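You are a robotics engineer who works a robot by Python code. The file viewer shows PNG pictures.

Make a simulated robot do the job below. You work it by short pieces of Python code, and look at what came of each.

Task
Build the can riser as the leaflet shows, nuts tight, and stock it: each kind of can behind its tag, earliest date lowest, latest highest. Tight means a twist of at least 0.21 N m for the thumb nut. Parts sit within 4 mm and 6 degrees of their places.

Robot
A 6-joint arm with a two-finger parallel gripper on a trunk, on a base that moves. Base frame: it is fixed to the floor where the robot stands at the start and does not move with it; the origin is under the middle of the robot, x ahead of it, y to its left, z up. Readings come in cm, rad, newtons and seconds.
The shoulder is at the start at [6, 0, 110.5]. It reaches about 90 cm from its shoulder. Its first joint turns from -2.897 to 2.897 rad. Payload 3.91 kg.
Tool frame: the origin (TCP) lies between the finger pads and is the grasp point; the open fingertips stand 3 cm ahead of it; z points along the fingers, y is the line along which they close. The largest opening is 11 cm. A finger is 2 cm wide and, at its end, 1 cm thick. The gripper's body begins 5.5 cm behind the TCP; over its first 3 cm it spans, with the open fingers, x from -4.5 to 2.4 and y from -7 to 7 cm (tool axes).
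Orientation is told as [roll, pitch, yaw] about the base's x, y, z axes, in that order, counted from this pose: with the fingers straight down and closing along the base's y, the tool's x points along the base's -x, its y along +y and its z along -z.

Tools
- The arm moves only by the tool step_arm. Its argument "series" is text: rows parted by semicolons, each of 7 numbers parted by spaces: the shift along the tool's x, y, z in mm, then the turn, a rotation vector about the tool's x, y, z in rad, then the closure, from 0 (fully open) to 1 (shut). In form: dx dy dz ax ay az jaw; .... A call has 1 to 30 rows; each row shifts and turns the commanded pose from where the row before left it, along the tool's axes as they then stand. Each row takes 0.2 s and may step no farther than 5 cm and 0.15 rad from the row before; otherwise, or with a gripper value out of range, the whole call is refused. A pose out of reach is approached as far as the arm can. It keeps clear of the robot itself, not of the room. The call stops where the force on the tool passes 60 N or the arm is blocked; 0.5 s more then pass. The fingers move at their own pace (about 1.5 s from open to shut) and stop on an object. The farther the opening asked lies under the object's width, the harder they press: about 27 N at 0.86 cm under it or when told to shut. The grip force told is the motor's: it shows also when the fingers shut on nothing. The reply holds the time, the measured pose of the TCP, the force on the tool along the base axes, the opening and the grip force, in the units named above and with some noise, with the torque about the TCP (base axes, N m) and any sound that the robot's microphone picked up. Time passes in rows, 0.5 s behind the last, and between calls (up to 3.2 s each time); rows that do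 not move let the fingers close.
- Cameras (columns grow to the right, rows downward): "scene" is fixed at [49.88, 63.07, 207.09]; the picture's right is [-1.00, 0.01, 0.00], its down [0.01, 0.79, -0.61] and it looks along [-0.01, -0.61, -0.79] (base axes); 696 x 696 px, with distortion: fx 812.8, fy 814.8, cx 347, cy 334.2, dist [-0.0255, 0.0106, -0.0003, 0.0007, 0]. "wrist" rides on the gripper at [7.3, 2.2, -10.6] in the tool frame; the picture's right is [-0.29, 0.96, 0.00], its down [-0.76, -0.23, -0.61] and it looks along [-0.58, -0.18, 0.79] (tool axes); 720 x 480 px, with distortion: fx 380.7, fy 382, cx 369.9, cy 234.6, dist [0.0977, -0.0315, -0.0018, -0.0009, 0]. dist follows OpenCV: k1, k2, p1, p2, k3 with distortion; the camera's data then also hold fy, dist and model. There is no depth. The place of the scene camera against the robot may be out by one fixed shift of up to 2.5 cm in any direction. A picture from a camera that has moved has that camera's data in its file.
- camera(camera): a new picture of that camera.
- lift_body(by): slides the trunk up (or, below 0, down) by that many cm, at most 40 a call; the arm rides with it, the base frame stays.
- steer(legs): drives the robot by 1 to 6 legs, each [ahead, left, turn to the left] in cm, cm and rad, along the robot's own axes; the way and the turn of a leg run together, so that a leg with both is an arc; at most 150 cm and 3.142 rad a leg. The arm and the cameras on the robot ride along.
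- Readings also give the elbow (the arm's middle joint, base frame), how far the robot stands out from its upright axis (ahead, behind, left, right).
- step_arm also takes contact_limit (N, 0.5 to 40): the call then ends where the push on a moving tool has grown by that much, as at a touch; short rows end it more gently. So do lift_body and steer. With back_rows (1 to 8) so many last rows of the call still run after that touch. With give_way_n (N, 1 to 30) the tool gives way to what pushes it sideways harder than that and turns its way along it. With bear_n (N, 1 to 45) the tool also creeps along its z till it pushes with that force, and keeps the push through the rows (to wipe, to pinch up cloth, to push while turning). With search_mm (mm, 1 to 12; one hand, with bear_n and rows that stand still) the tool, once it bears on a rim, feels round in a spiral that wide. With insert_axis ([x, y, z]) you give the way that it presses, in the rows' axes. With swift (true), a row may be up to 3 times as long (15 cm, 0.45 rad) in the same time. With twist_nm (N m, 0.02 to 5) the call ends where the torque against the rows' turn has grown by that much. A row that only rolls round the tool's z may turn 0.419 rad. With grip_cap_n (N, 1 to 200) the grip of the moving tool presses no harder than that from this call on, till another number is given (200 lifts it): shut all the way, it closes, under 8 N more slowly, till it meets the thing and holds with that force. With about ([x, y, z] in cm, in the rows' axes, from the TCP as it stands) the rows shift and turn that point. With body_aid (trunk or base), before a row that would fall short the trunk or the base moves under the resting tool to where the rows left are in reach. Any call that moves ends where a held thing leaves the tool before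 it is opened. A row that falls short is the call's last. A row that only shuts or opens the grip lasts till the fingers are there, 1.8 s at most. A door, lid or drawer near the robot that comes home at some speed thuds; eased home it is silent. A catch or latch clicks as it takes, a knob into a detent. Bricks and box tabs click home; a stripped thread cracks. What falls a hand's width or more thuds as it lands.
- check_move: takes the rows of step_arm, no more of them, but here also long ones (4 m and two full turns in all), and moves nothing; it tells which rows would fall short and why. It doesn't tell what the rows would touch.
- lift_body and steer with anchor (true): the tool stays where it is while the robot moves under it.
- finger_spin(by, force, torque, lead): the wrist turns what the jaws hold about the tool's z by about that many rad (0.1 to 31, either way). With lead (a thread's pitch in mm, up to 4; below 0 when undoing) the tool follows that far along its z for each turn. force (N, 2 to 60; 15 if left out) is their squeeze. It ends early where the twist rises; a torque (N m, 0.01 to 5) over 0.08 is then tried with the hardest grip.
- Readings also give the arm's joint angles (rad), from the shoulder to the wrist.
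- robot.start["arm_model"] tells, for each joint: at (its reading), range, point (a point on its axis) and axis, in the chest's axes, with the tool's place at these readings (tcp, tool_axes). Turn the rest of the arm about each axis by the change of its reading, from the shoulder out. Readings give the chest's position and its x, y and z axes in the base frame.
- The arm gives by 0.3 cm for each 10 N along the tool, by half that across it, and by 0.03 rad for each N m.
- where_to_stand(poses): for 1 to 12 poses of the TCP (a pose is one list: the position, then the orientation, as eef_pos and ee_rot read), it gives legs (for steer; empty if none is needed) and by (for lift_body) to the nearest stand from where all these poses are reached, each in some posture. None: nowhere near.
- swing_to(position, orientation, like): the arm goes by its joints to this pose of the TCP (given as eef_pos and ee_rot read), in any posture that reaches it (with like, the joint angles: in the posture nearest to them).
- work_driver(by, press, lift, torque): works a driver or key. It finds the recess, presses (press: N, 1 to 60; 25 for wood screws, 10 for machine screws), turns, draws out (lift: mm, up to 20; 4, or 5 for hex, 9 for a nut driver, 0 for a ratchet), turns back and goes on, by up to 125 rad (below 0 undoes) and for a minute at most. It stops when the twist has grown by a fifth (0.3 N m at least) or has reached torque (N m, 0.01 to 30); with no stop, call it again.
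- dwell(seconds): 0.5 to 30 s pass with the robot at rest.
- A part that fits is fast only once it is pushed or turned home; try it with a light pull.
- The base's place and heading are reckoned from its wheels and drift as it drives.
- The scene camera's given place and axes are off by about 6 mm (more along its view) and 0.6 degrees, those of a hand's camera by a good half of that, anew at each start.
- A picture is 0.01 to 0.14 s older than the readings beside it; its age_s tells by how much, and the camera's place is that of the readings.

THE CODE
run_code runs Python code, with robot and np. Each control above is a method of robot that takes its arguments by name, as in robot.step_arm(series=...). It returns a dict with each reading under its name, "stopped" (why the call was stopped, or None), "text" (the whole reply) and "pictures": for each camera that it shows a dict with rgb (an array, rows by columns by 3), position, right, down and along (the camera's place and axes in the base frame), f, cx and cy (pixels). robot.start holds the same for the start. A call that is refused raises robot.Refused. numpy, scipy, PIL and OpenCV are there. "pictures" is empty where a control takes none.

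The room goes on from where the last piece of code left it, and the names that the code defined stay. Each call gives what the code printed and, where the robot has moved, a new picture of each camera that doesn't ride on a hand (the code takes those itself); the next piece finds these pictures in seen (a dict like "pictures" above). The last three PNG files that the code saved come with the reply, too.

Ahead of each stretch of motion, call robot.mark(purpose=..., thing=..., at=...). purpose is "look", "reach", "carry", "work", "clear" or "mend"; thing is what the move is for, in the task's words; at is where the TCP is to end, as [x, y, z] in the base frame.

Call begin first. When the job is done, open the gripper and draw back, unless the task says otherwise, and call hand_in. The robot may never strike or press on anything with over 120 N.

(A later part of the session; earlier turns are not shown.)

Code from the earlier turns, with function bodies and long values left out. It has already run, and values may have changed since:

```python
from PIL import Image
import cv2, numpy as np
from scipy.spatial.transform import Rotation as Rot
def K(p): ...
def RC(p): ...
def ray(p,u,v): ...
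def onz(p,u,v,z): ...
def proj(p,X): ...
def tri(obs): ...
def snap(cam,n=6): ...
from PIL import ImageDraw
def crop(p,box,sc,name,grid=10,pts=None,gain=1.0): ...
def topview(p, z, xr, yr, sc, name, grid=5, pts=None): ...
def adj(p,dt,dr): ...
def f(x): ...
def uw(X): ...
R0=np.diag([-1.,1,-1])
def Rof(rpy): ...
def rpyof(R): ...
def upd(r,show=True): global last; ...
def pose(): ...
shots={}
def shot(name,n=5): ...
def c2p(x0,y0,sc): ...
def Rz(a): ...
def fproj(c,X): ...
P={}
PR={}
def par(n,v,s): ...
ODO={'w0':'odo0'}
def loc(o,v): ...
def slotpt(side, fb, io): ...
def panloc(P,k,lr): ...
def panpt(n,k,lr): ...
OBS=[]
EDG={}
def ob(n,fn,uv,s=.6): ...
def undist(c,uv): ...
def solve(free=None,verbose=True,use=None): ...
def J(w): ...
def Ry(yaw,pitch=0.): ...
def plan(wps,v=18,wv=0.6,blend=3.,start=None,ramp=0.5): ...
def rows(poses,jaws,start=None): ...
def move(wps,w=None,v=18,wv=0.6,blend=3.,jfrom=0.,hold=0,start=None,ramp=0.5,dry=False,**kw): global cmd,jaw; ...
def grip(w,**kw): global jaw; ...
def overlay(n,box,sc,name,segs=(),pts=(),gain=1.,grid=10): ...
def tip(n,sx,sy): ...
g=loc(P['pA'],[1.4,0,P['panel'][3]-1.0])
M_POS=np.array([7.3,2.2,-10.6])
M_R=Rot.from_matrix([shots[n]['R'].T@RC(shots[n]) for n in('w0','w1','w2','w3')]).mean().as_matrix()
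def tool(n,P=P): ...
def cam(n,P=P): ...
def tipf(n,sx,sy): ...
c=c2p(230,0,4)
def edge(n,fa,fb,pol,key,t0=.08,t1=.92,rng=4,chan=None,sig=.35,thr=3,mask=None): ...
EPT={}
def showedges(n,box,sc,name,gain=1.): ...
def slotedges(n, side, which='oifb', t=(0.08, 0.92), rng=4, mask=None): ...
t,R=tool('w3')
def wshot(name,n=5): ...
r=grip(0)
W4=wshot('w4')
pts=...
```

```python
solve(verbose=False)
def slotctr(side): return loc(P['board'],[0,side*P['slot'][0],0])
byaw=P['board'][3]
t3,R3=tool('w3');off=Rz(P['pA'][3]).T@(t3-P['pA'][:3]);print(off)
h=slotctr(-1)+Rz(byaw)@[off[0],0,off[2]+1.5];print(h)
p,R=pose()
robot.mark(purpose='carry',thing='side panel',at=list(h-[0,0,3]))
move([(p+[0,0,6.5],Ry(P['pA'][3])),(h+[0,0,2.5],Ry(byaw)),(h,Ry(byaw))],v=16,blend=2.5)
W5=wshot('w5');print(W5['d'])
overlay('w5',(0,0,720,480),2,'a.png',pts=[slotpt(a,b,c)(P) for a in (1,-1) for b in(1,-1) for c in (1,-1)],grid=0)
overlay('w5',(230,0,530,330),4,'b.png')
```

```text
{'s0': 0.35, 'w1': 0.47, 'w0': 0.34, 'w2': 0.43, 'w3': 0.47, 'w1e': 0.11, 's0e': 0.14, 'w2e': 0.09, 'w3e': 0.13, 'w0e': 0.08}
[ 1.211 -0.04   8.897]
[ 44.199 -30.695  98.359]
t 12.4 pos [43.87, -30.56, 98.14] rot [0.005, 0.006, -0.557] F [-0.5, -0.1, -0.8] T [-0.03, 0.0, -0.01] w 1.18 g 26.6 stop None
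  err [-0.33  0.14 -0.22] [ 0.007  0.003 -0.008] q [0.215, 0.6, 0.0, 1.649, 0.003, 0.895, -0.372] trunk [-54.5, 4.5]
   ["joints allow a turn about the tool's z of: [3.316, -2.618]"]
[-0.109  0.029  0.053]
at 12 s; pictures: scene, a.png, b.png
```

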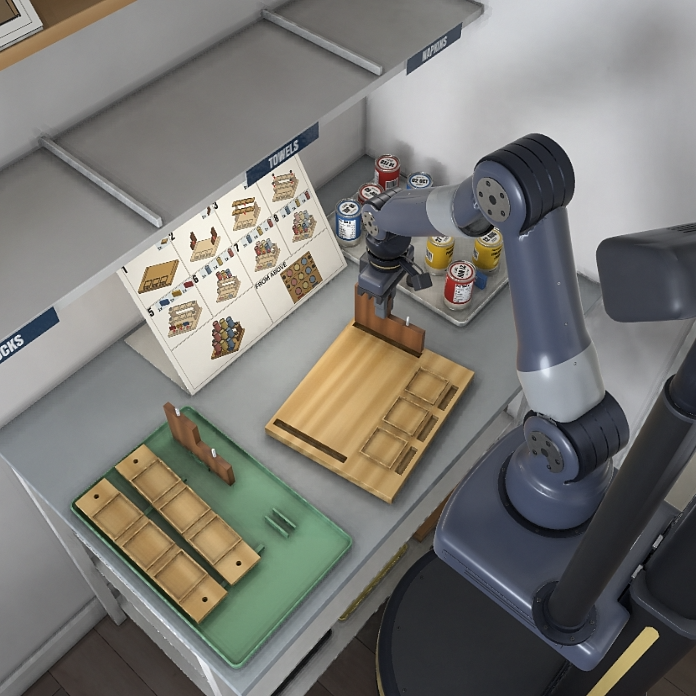

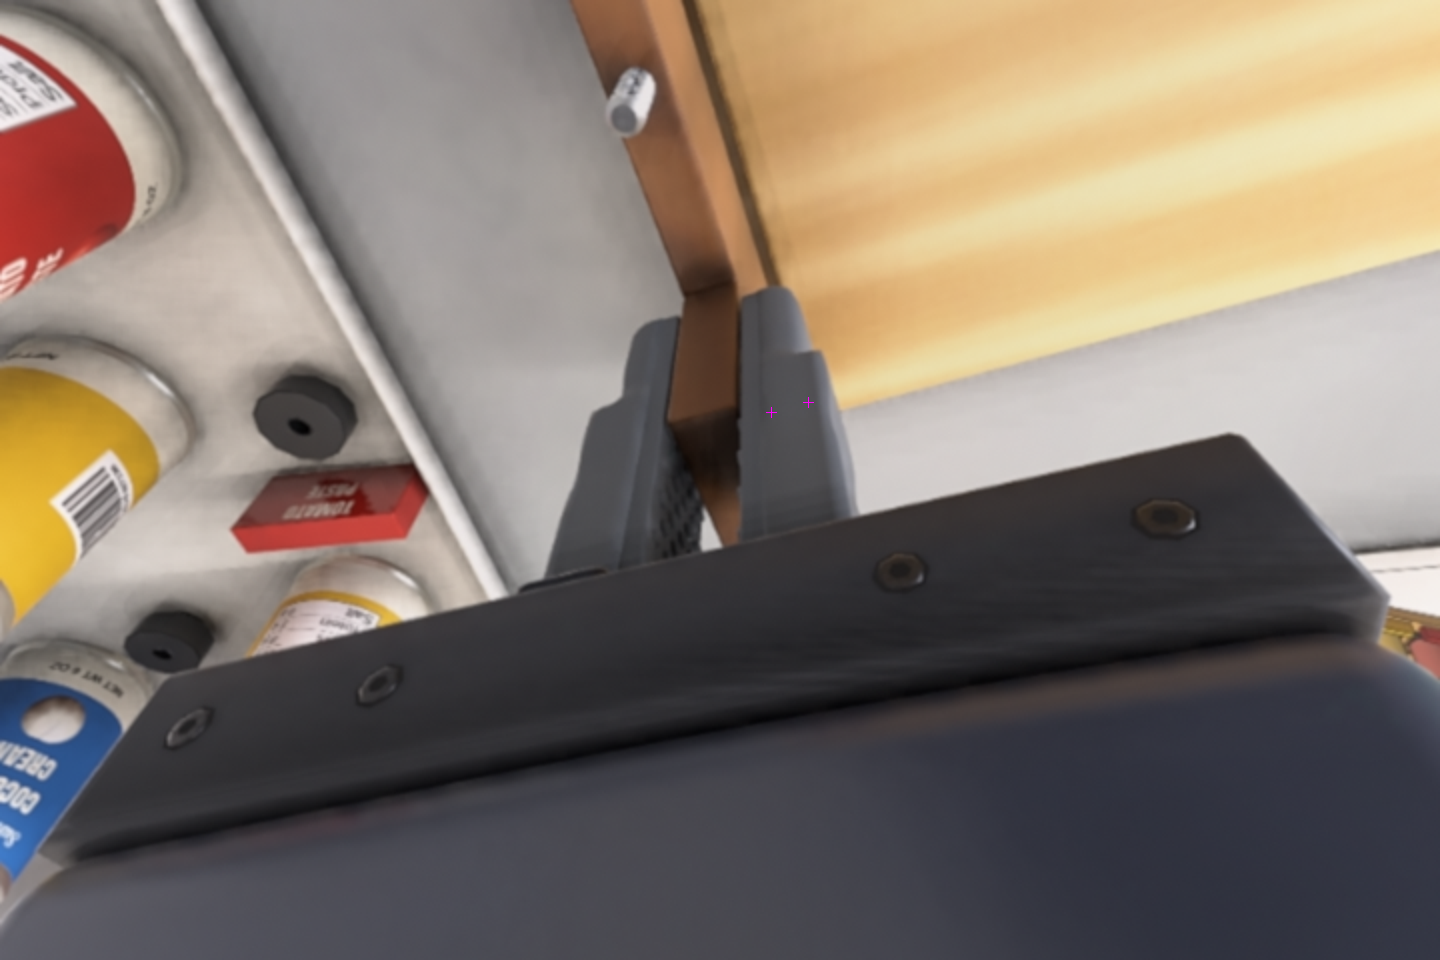

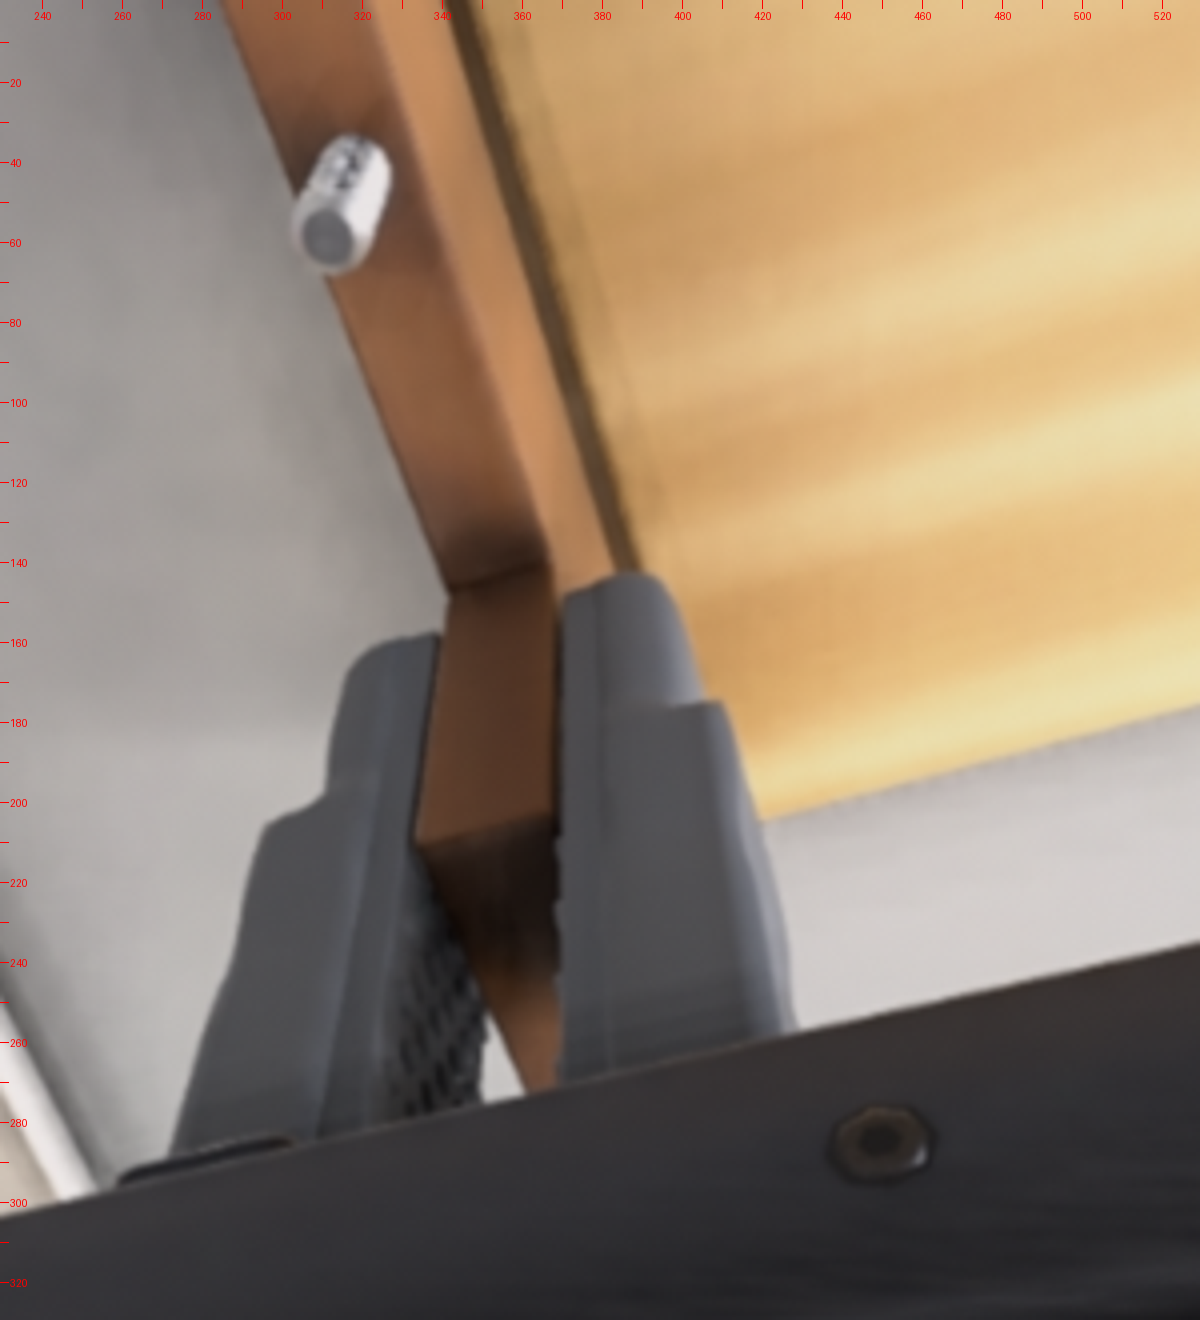

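```python
def sshot(name,n=8,sc='scene'):
    p=snap('scene',n);p['sc']=sc;shots[name]=p;return p
sshot('s5')
par('outl',[-15.5,8.1,14.7,2.0],[1,1,1,.5])
def brd(a,b,z=0): return lambda P: loc(P['board'],[P['outl'][0] if a<0 else P['outl'][1],b*P['outl'][2],-z*P['outl'][3]])
c=c2p(255,305,5)
ob('s0',brd(1,-1),c(506,47));ob('s0',brd(-1,-1),c(1100,339));ob('s0',brd(-1,1),c(681,965));ob('s0',brd(1,1),c(50,608));ob('s0',brd(-1,1,1),c(681,996),1)
ob('w1',brd(1,1),c2p(160,0,6)(1229,843));ob('w1',brd(1,-1),c2p(0,0,5)(862,1152));ob('w2',brd(1,-1),c2p(0,80,4)(249,1069))
solve(verbose=False)
YB=[.5,.5,-1]
def bedge(n,a,b,key,t0,t1,rng=4):
    c=cam(n);fa,fb=brd(*a),brd(*b);mid=fa(P)+(fb(P)-fa(P))*(t0+t1)/2;cc=loc(P['board'],[-3,0,0])
    u=fproj(c,np.array([mid,mid+(fb(P)-fa(P))*.01,mid+(cc-mid)*.01]));d=u[1]-u[0];pol=np.sign(np.array([-d[1],d[0]])@(u[2]-u[0]))
    return edge(n,fa,fb,pol,key,t0,t1,rng=rng,chan=YB)
print(bedge('w1',(1,1),(1,-1),'back',.03,.5),bedge('w2',(1,1),(1,-1),'back',.5,.75),bedge('w5',(1,-1),(1,1),'back',.15,.7,rng=8),bedge('s0',(1,1),(1,-1),'back',.05,.95,rng=2.5))
def heldf(n,h,v):
    def f(P):
        t,R=tool(n,P);x=P[h];return t+R@(x[:3]+Rot.from_rotvec(x[3:]).as_matrix()@R0@np.array(v(P),float))
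    return f
par('hA',[1.21,0,8.9,0,0,0],[.3,.05,.3,.004,.015,.004])
hp=lambda n,h,k,lr: heldf(n,h,lambda P:panloc(P,k,lr))
c=c2p(230,0,4)
for k,lr,xy in [('lb',-1,(449,590)),('lb',1,(551,561)),('hf',-1,(415,844)),('hf',1,(554,808)),('s1',0,(326,237))]: ob('w5',hp('w5','hA',k,lr),c(*xy),.7)
ob('w5',tipf('w5',1,-1),c(439,631),.7);ob('w5',tipf('w5',1,1),c(562,596),.7)
solve(verbose=False)
print(slotedges('w5',-1,'i',(.2,.6),rng=6))
print(edge('w5',hp('w5','hA','lf',-1),hp('w5','hA','lb',-1),0,'lt_r',.3,.95,chan=YB),edge('w5',hp('w5','hA','lf',1),hp('w5','hA','lb',1),0,'lt_l',.3,.95,thr=1.5),edge('w5',hp('w5','hA','bf',1),hp('w5','hA','bb',1),1,'bot',.2,.6))
solve(verbose=False)
segs=[(hp('w5','hA',a,l)(P),hp('w5','hA',b,l)(P)) for a,b,l in(('bf','bb',1),('bf','lf',1),('bf','lf',-1),('lf','lb',1),('lf','lb',-1),('bb','hb',1))]
overlay('s5',(340,270,440,370),10,'a.png',pts=[q for s in segs for q in s]+[slotpt(-1,b,c)(P) for b in(1,-1) for c in (1,-1)])
showedges('w5',(260,0,720,230),3,'b.png')
```

```text
{'s0': 0.35, 'w1': 0.46, 'w0': 0.35, 'w2': 0.42, 'w3': 0.47, 'w1e': 0.11, 's0e': 0.14, 'w2e': 0.09, 'w3e': 0.13, 'w0e': 0.08}
21 12 22 24
{'s0': 0.37, 'w1': 0.5, 'w0': 0.38, 'w2': 0.39, 'w3': 0.43, 'w5': 0.48, 'w1e': 0.12, 's0e': 0.13, 'w2e': 0.09, 'w3e': 0.13, 'w0e': 0.08, 'w5e': 0.08}
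[21]
20 22 22
{'s0': 0.36, 'w1': 0.51, 'w0': 0.46, 'w2': 0.39, 'w3': 0.41, 'w5': 0.49, 'w1e': 0.12, 's0e': 0.13, 'w2e': 0.09, 'w3e': 0.13, 'w0e': 0.08, 'w5e': 0.41}
at 12 s; pictures: a.png, b.png
```

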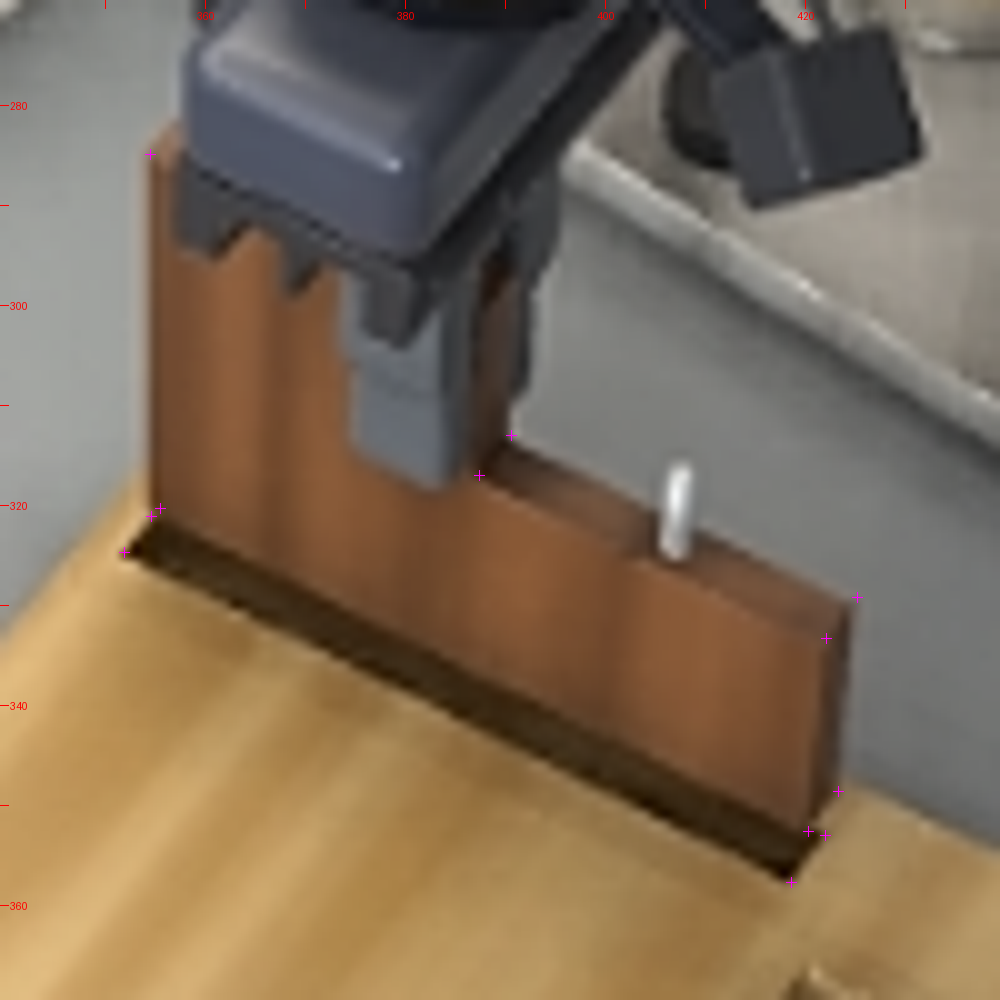

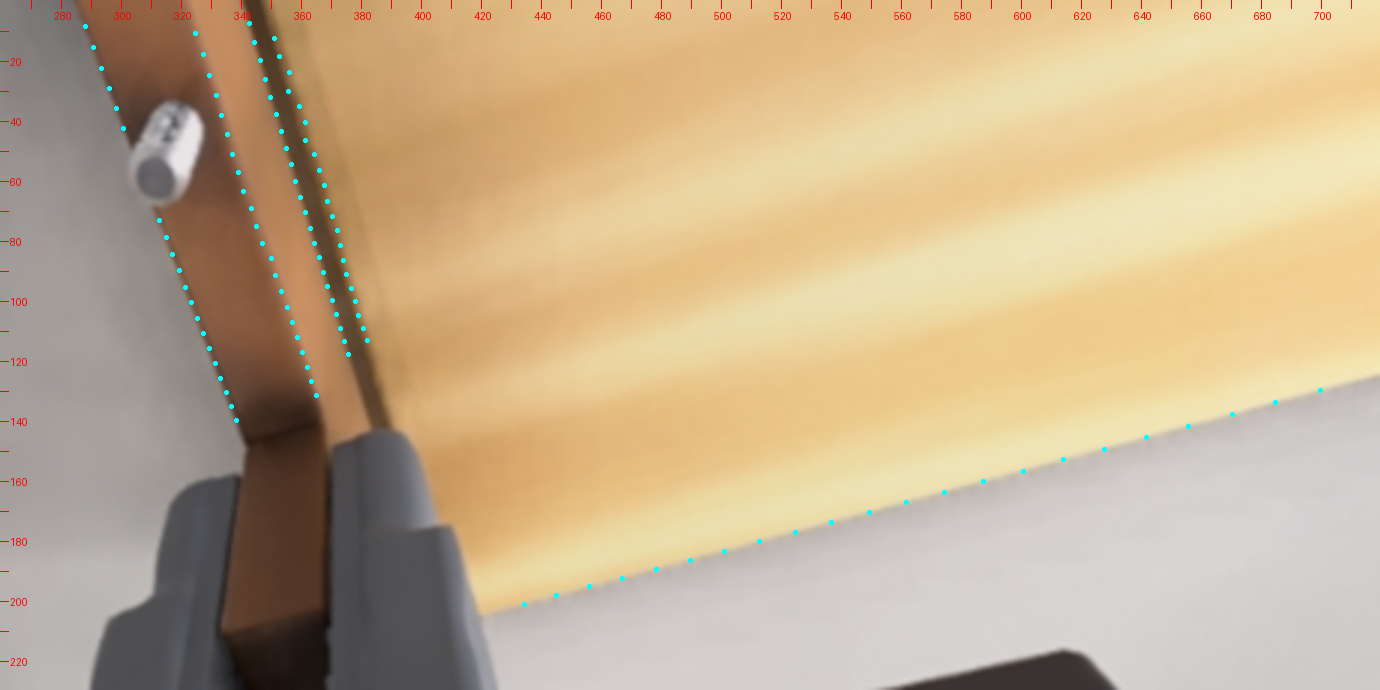

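```python
print(slotedges('w5',-1,'i',(.2,.6),rng=4))
H=lambda k,l:hp('w5','hA',k,l)
print(edge('s5',H('bf',1),H('bb',1),0,'bot',.05,.95,rng=1.5),edge('s5',H('bb',1),H('hb',1),0,'bk',.3,.9,rng=2,chan=YB),edge('s5',H('bf',-1),H('lf',-1),0,'fr',.2,.9,rng=2),edge('s5',H('lf',-1),H('lb',-1),0,'lt',.1,.9,rng=2,chan=YB),slotedges('s5',-1,'if',rng=2),slotedges('s5',1,rng=2))
solve()
def heldrel(n,h,side):
    o=slotctr(side);Rb=Rz(P['board'][3]);L,T=P['panel'][:2]
    f=lambda v:Rb.T@(heldf(n,h,lambda P:v)(P)-o)
    return f([-L/2,0,0]),f([L/2,0,0]),f([0,0,9.8])
print(heldrel('w5','hA',-1))
showedges('w5',(260,0,420,160),6,'b.png')
```

```text
[21]
13 3 3 6 [12, 3] [13, 13, 3, 3]
mount [-0.1405, 0.4358, -0.324, 0.0065, -0.0035, 0.0109] +- [0.053 0.033 0.108 0.002 0.002 0.002]
scene [0.303, -0.3927, -0.9697, -0.0088, 0.0062, 0.0221] +- [0.362 0.273 0.39  0.002 0.003 0.002]
odo0 [0.2423, -0.0813, 0.0137] +- [0.154 0.288 0.005]
board [49.8424, -18.927, 88.0924, -0.5526] +- [0.065 0.075 0.133 0.002]
slot [12.7654, 14.2612, 1.2725] +- [0.03  0.037 0.01 ]
pA [60.654, 6.3873, 86.4281, -0.7008] +- [0.067 0.066 0.161 0.003]
pB [74.3448, -5.2345, 86.3212, -0.7029] +- [0.091 0.082 0.179 0.004]
panel [14.0096, 1.106, 5.3267, 9.7605, 0.0905, -3.6944, 3.8211, 1.9126] +- [0.051 0.011 0.067 0.079 0.025 0.038 0.047 0.069]
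n_w2 [-0.031, 0.1053, -0.0367, 0.0002, -0.0008, 0.0004] +- [0.052 0.054 0.055 0.001 0.002 0.001]
fing [0.0024, 0.9626, 3.0427, -0.0, 0.0716] +- [0.03  0.014 0.094 1.    0.016]
n_w1 [0.0747, 0.0498, 0.0184, 0.0012, 0.0011, -0.0013] +- [0.057 0.06  0.061 0.002 0.002 0.001]
n_w3 [-0.009, -0.1102, -0.0318, -0.0006, 0.0002, -0.0008] +- [0.054 0.058 0.059 0.002 0.002 0.002]
n_w0 [-0.0655, -0.0323, 0.0494, 0.0006, 0.0001, 0.0004] +- [0.079 0.079 0.075 0.002 0.002 0.002]
n_w4 [0.0707, 0.0339, -0.0881, 0.0, -0.0, -0.0] +- [0.08  0.08  0.08  0.002 0.002 0.002]
n_w5 [0.0857, -0.08, -0.033, -0.0011, -0.0005, -0.0005] +- [0.07  0.078 0.064 0.002 0.002 0.002]
outl [-17.0282, 7.9465, 14.6894, 1.9775] +- [0.086 0.025 0.051 0.296]
hA [1.2657, 0.0377, 8.8982, -0.0034, 0.0149, -0.0001] +- [0.069 0.021 0.137 0.003 0.006 0.003]
{'s0': 0.39, 'w1': 0.5, 'w0': 0.44, 'w2': 0.4, 'w3': 0.39, 'w5': 0.51, 'w1e': 0.12, 's0e': 0.13, 'w2e': 0.09, 'w3e': 0.12, 'w0e': 0.09, 'w5e': 0.39, 's5e': 0.15}
(array([-7.175, -0.178,  1.262]), array([ 6.832, -0.245,  0.984]), array([ 0.023, -0.288, 10.921]))
at 12 s; pictures: b.png
```

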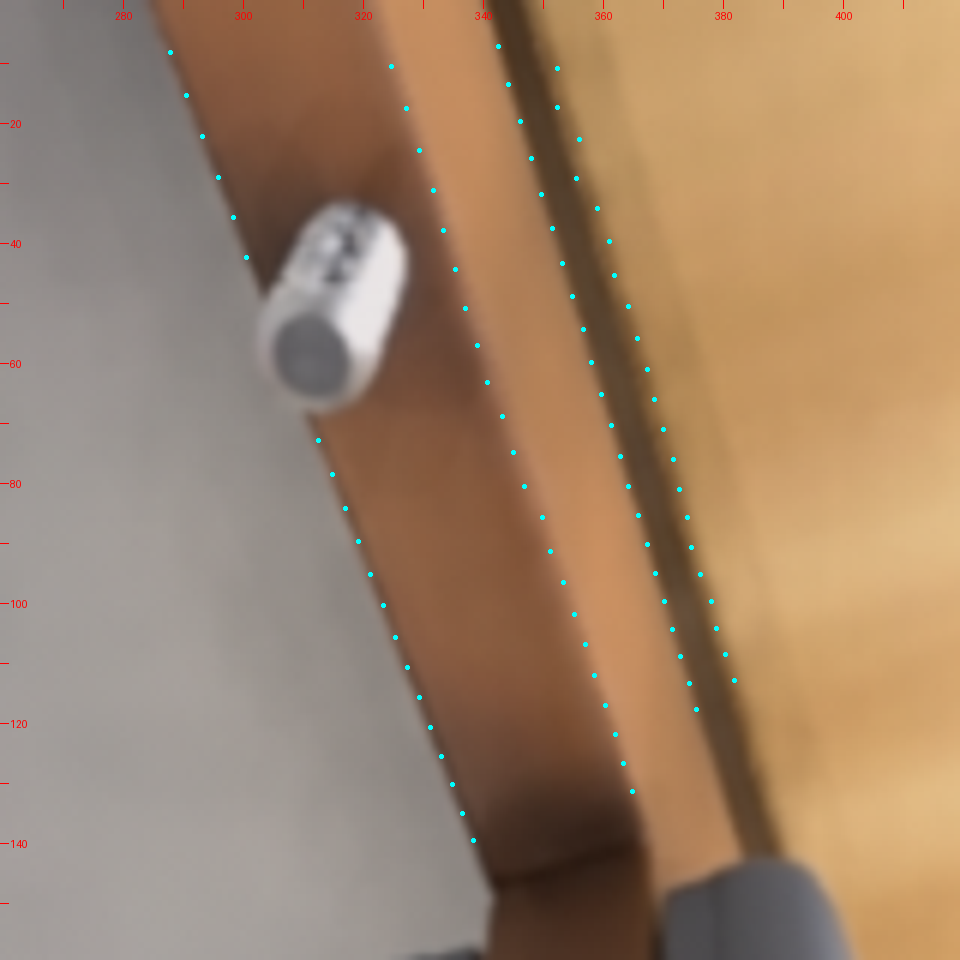

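```python
im=W5['rgb'].astype(float).mean(2)
for v in (5,20,50,80,110,135):
    u0=int(340+v*0.3)-2;print(v,u0,im[v,u0:u0+26].round().astype(int))
crop(W5,(325,0,405,80),12,'a.png',gain=1.3)
```

```text
5 339 [138 138 128  91  59  54  55  55  56  69  89 104 118 132 137 137 138 140 141 139 139 142 146 151 153 153]
20 344 [132 126 104  74  62  62  61  60  66  83  96 108 126 137 140 141 142 143 144 145 147 153 156 156 155 156]
50 353 [125 121 102  78  69  67  66  65  69  81  93 107 124 130 132 135 136 137 136 135 137 140 142 144 144 143]
80 362 [136 130 107  79  69  70  70  68  70  80  94 111 127 135 138 141 142 142 143 144 147 151 155 158 159 158]
110 371 [131 126 109  84  73  72  72  72  78  91 106 124 138 142 144 145 146 148 151 152 153 156 158 158 157 157]
135 378 [130 131 124  96  73  68  69  68  68  84 107 126 142 153 157 161 165 167 169 168 169 170 172 174 176 176]
at 12 s; pictures: a.png
```

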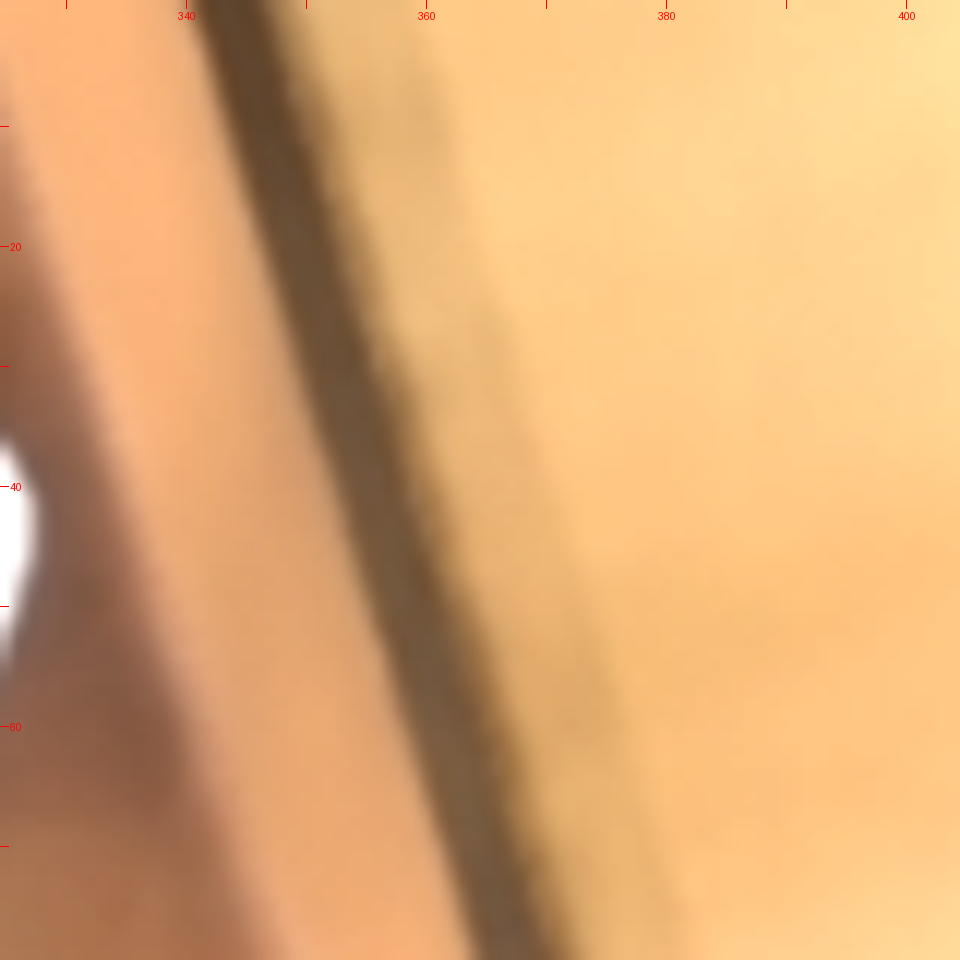

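```python
Rb=Rz(P['board'][3])
def nudge(dpos,drot=(0,0,0),about=None,Rb=None):
    """target pose from the measured one: shift and turn given in board axes, turning about a point"""
    Rb=Rz(P['board'][3]) if Rb is None else Rb
    p,R=pose();dR=Rot.from_rotvec(Rb@np.array(drot,float)).as_matrix();a=p if about is None else about
    return a+dR@(p-a)+Rb@np.array(dpos,float),dR@R
bot=heldf('w5','hA',lambda P:[0,0,0])(P)
tg=nudge([.17,.18,-.7],[-.006,-.014,.004],about=bot)
robot.mark(purpose='carry',thing='side panel',at=list(tg[0]-[0,0,1.8]))
move([tg],v=4)
def heldobs(n,s,h,side):
    H=lambda k,l:hp(n,h,k,l)
    print(slotedges(n,side,'i' if side<0 else 'o',(.2,.6),rng=3) , bedge(n,(1,-1),(1,1),'back',*((.15,.7) if side<0 else (.3,.85)),rng=8))
wshot('w6');sshot('s6')
print(bedge('w6',(1,-1),(1,1),'back',.15,.7,rng=8))
H=lambda k,l:hp('w6','hA',k,l)
overlay('s6',(340,270,440,370),10,'a.png',pts=[H(k,l)(P) for k in('bf','bb','lf') for l in(1,-1)]+[slotpt(-1,b,c)(P) for b in(1,-1) for c in (1,-1)])
crop(shots['w6'],(260,0,420,160),6,'b.png')
im=shots['w6']['rgb'].astype(float).mean(2)
for v in (5,20,50,80,110,135):
    u0=int(340+v*0.3)-2;print(v,u0,im[v,u0:u0+26].round().astype(int))
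print(heldrel('w6','hA',-1))
```

```text
t 13.1 pos [44.14, -30.35, 97.62] rot [-0.004, -0.009, -0.55] F [0.2, 0.5, -0.9] T [0.03, 0.0, 0.0] w 1.18 g 26.9 stop None
  err [0.11 0.03 0.16] [-0.003  0.001  0.003] q [0.208, 0.607, 0.0, 1.667, 0.0, 0.855, -0.368] trunk [-54.5, 4.5]
   ["joints allow a turn about the tool's z of: [3.316, -2.618]"]
21
5 339 [127 125 113  79  61  70  76  87  98 104 108 112 114 118 122 124 124 125 126 128 128 132 136 139 140 140]
20 344 [122 112  90  69  78  90  98 106 112 116 116 117 120 124 126 128 127 128 129 130 133 137 140 141 142 141]
50 353 [112 105  87  66  70  74  84  94 100 105 108 109 114 118 121 122 122 123 123 123 125 128 131 132 133 133]
80 362 [124 115  87  58  64  77  89 100 106 110 112 114 121 125 126 127 128 128 130 131 134 139 142 143 143 144]
110 371 [116 108  89  68  77  92 107 117 121 124 126 127 130 133 135 136 135 135 136 136 139 143 145 146 147 147]
135 378 [117 116 107  77  63  80  99 115 122 125 127 130 133 139 143 145 147 150 151 152 153 155 158 160 161 162]
(array([-7.07 , -0.019,  0.582]), array([6.94 , 0.018, 0.499]), array([-0.007,  0.005, 10.34 ]))
at 13 s; pictures: scene, a.png, b.png
```

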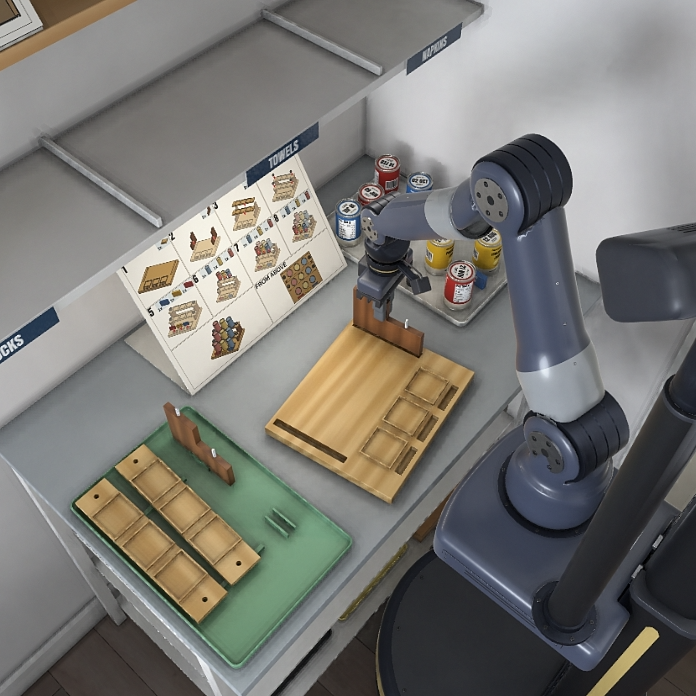

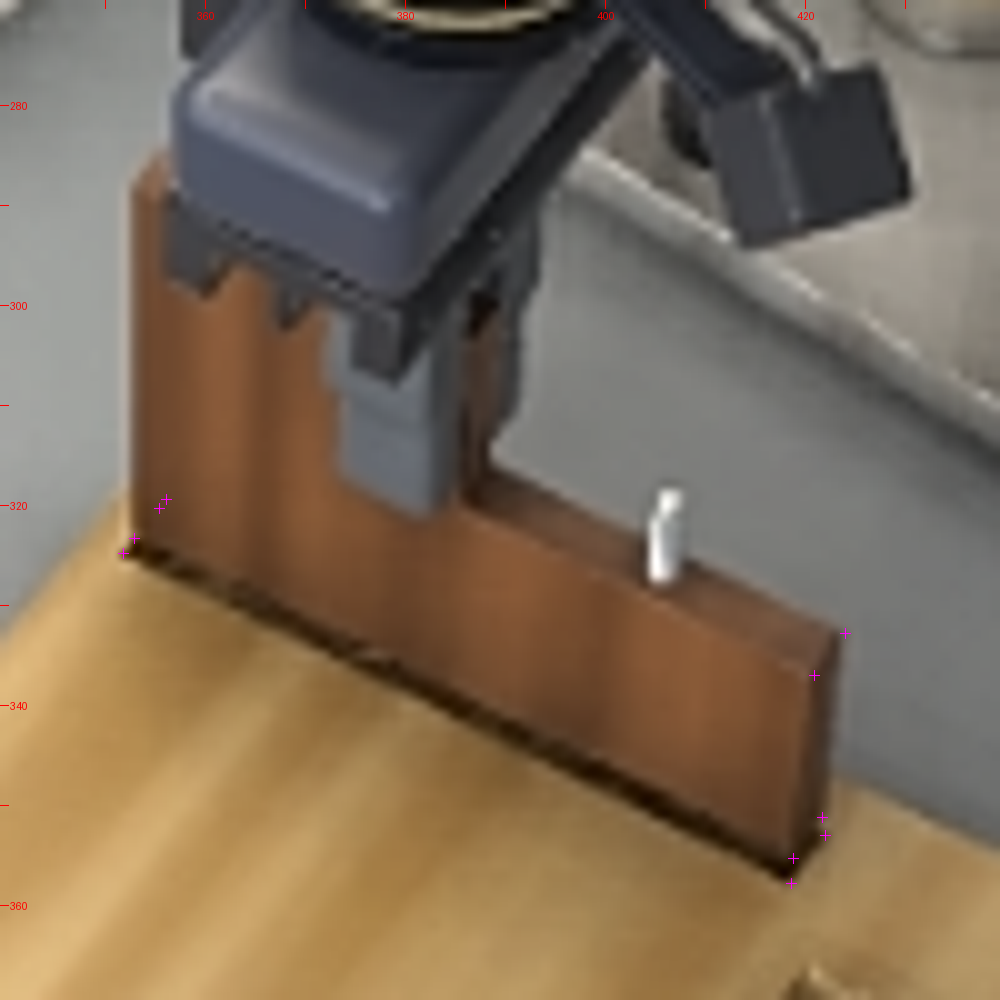

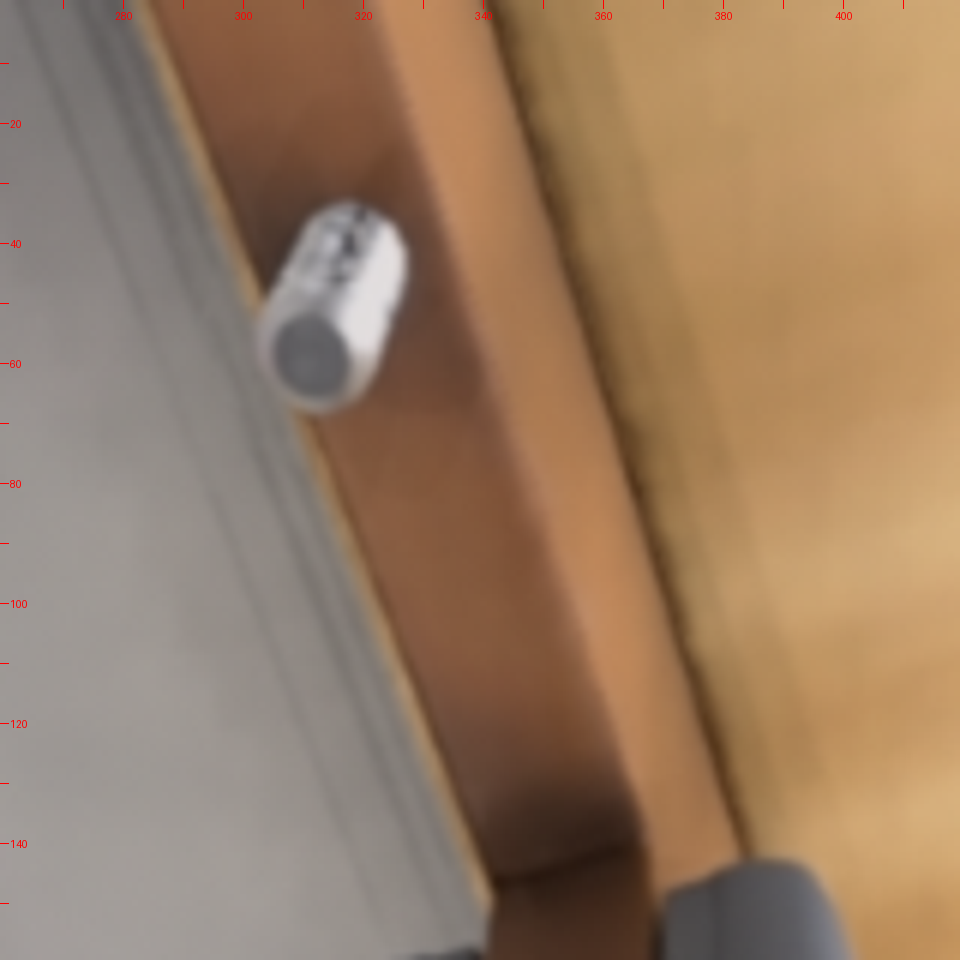

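```python
tg=nudge([.04,-.01,-2.4])
robot.mark(purpose='carry',thing='side panel',at=list(tg[0]))
r=move([tg],v=2.2,contact_limit=7,ramp=.2);print(r['text'])
wshot('w7');sshot('s7');print(heldrel('w7','hA',-1))
crop(shots['s7'],(340,270,440,370),10,'a.png')
```

```text
t 15.1 pos [44.27, -30.32, 95.64] rot [-0.004, -0.009, -0.55] F [0.3, -0.1, -1.4] T [0.0, 0.03, -0.04] w 1.18 g 26.8 stop stopped in row 7: the force on the tool changed by as much as was asked; the commanded pose now lies on the row's line, as far along as the tool got
  err [0.1  0.06 0.42] [-0. -0. -0.] q [0.206, 0.648, 0.0, 1.674, 0.0, 0.81, -0.368] trunk [-54.5, 4.5]
   ["joints allow a turn about the tool's z of: [3.316, -2.618]", "stopped in row 7: the force on the tool changed by as much as was asked; the commanded pose now lies on the row's line, as far along as the tool got"]
time: 15.1
eef_pos: [44.27, -30.32, 95.64]
ee_rot: [-0.004, -0.009, -0.55]
ft_force: [0.3, -0.1, -1.4]
ft_torque: [0.0, 0.03, -0.04]
grip_width: 1.18
grasp_force: 26.8
joint angles: [0.206, 0.648, 0.0, 1.674, 0.0, 0.81, -0.368]
elbow: [29.98, -12.7, 141.17]
joints allow a turn about the tool's z of: [3.316, -2.618]
trunk travel left (down, up): [-54.5, 4.5]
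robot x, y, heading: [13.65, 6.97, -0.711]
stands out: [52.5, 29.6, 29.6, 29.6]
chest position: [13.95, 7.03, 110.39]
chest axes: [[0.7574, -0.653, -0.0008], [0.653, 0.7574, -0.0002], [0.0007, -0.0003, 1.0]]
stopped in row 7: the force on the tool changed by as much as was asked; the commanded pose now lies on the row's line, as far along as the tool got
(array([-6.965,  0.069, -1.313]), array([ 7.044,  0.106, -1.396]), array([0.097, 0.093, 8.445]))
at 15 s; pictures: scene, a.png
```

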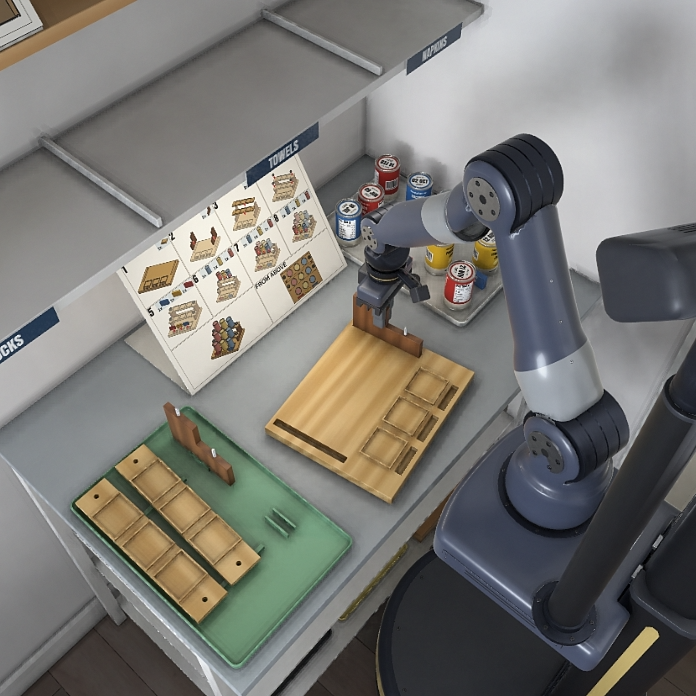

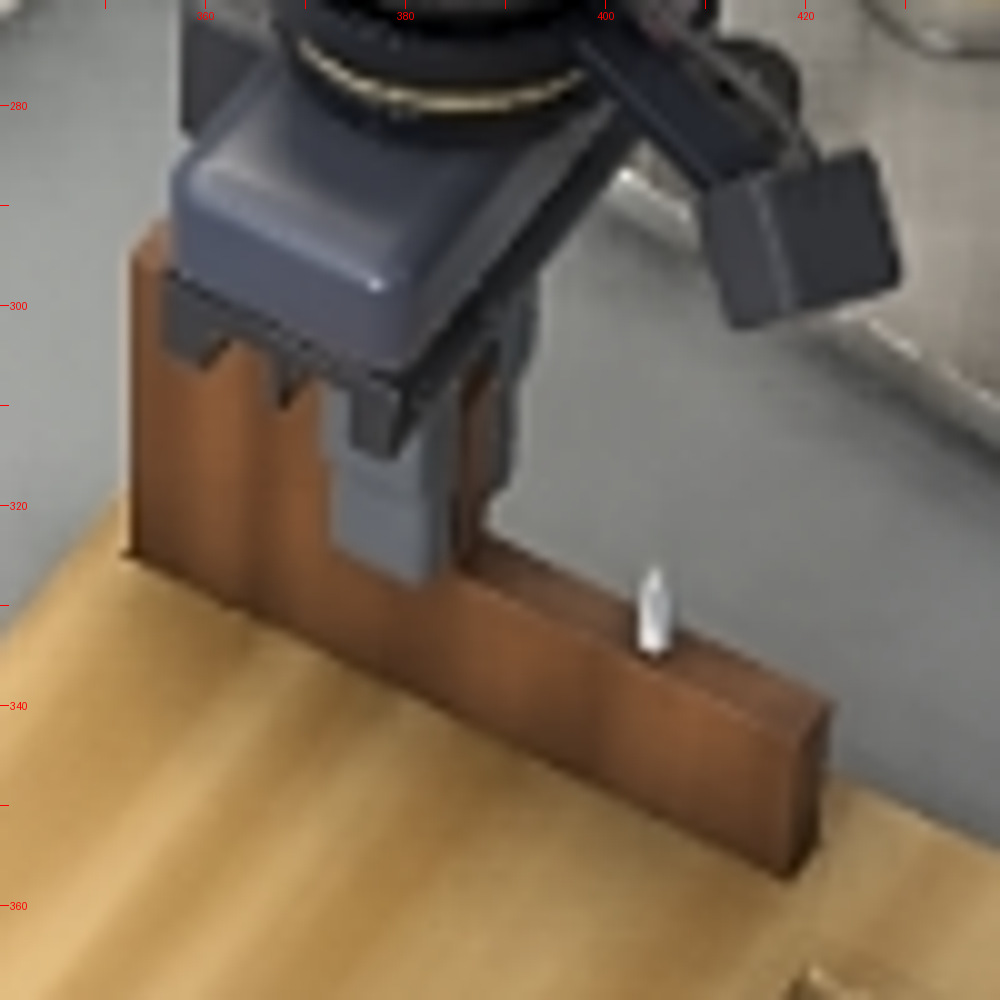

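```python
robot.mark(purpose='work',thing='side panel',at=list(pose()[0]))
r=upd(robot.step_arm(series=';'.join(['0 0 0 0 0 0 1']*5),bear_n=12));print(r['text'])
wshot('w8');print(heldrel('w8','hA',-1))
overlay('w8',(230,0,530,330),3,'a.png',pts=[hp('w8','hA',k,l)(P) for k in('lb','hf') for l in(1,-1)])
```

```text
t 16.3 pos [44.28, -30.31, 95.63] rot [-0.006, -0.009, -0.55] F [0.8, -0.7, 10.8] T [0.06, 0.13, 0.03] w 1.18 g 26.3 stop None
time: 16.3
eef_pos: [44.28, -30.31, 95.63]
ee_rot: [-0.006, -0.009, -0.55]
ft_force: [0.8, -0.7, 10.8]
mean force: [-0.13, -0.28, 10.31]
ft_torque: [0.06, 0.13, 0.03]
grip_width: 1.18
grasp_force: 26.3
joint angles: [0.206, 0.649, 0.0, 1.672, -0.002, 0.81, -0.365]
elbow: [30.46, -12.58, 141.13]
joints allow a turn about the tool's z of: [3.316, -2.618]
trunk travel left (down, up): [-54.5, 4.5]
robot x, y, heading: [13.65, 6.97, -0.711]
stands out: [52.5, 29.6, 29.6, 29.6]
chest position: [13.92, 7.06, 110.4]
chest axes: [[0.7573, -0.653, -0.0003], [0.653, 0.7573, -0.0003], [0.0004, 0.0, 1.0]]
(array([-6.956,  0.064, -1.321]), array([ 7.053,  0.101, -1.404]), array([0.106, 0.108, 8.437]))
at 16 s; pictures: scene, a.png
```

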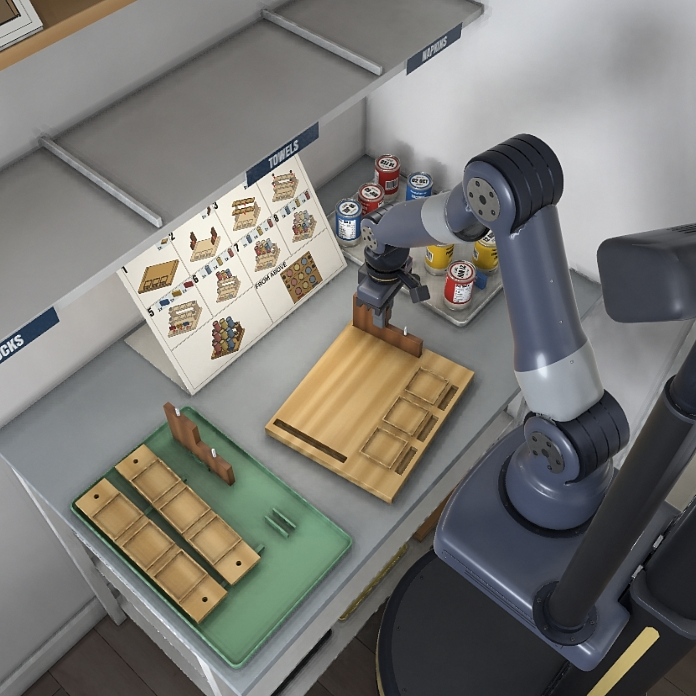

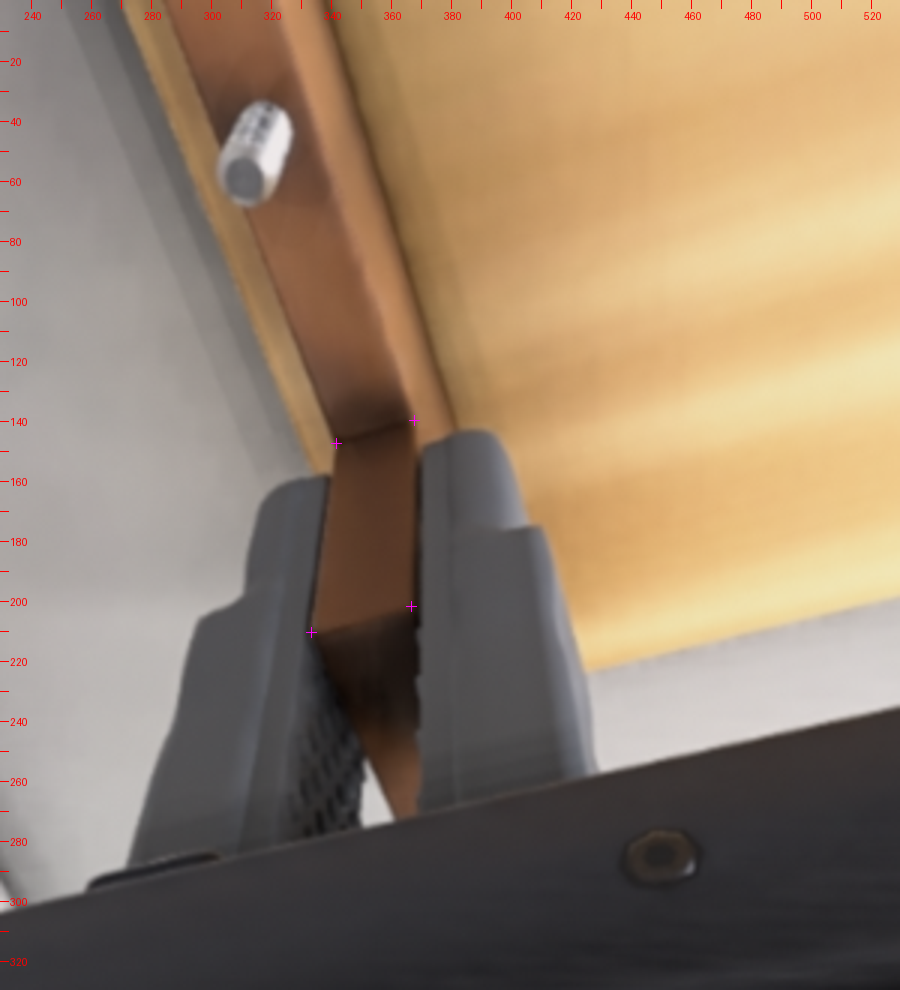

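```python
Sc=cam('s0');zt=86.1
fl,fr,br=onz(Sc,240,697,zt),onz(Sc,607,289,zt),onz(Sc,365,154,zt)
U=(fl-fr)/np.linalg.norm(fl-fr);Wd=np.array([U[1],-U[0],0]);print(U,uw(fl),uw(fr),uw(br))
n=np.cross(br-fr,[0,0,1]);n/=np.linalg.norm(n)
for uv in((483,7),(483,13)):
    o,d=ray(Sc,*uv);print('shelf end',uw(o+d*((fr-o)@n)/(d@n)))
print('leaflet foot',uw(onz(Sc,191,395,zt)),uw(onz(Sc,347,265,zt)))
gB=loc(P['pB'],[1.3,0,P['panel'][3]-.9]);print(gB,uw(gB))
p,R=pose()
robot.mark(purpose='clear',thing='side panel',at=list(p+[0,0,6.5]))
jaw=J(3.5)
upd(robot.step_arm(series='0 0 -3 0 0 0 %.4f;0 0 0 0 0 0 %.4f'%(jaw,jaw)))
robot.mark(purpose='reach',thing='second side panel',at=list(gB))
p,R=pose()
move([(p+[0,0,7],R),(gB+[0,0,7],Ry(P['pB'][3]))],v=18,blend=2.5)
wshot('w9');sshot('s9')
pts=[panpt('pB',k,lr)(P) for k in('lb','hf','hb') for lr in(1,-1)]+[panpt('pB',k,0)(P) for k in ('s1','s2')]
overlay('w9',(260,0,480,270),4,'a.png',pts=pts)
overlay('w9',(0,0,720,480),2,'b.png',grid=0)
```

```text
[0.649 0.761 0.   ] [66.671 28.211 86.1  ] [-34.39   28.211  86.1  ] [-34.032  90.694  86.1  ]
shelf end [-34.176  65.512 131.605]
shelf end [-34.177  65.339 130.554]
leaflet foot [36.872 71.132 86.1  ] [-5.219 71.027 86.1  ]
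[75.337 -6.075 95.182] [44.268 61.261 95.182]
t 16.9 pos [44.22, -30.33, 95.61] rot [-0.006, -0.007, -0.55] F [-0.6, 0.4, -0.2] T [0.03, -0.01, 0.02] w 3.43 g 0.0 stop None
t 21.1 pos [75.14, -6.23, 102.2] rot [0.005, -0.003, -0.699] F [0.2, 0.5, 1.3] T [0.01, 0.04, -0.01] w 3.43 g 0.1 stop None
  err [-0.2  -0.16  0.02] [ 0.002 -0.005  0.004] q [-0.546, 0.883, 0.0, 0.998, 0.003, 1.255, 0.531] trunk [-54.5, 4.5]
   ["joints allow a turn about the tool's z of: [2.443, -3.491]"]
at 21 s; pictures: scene, a.png, b.png
```

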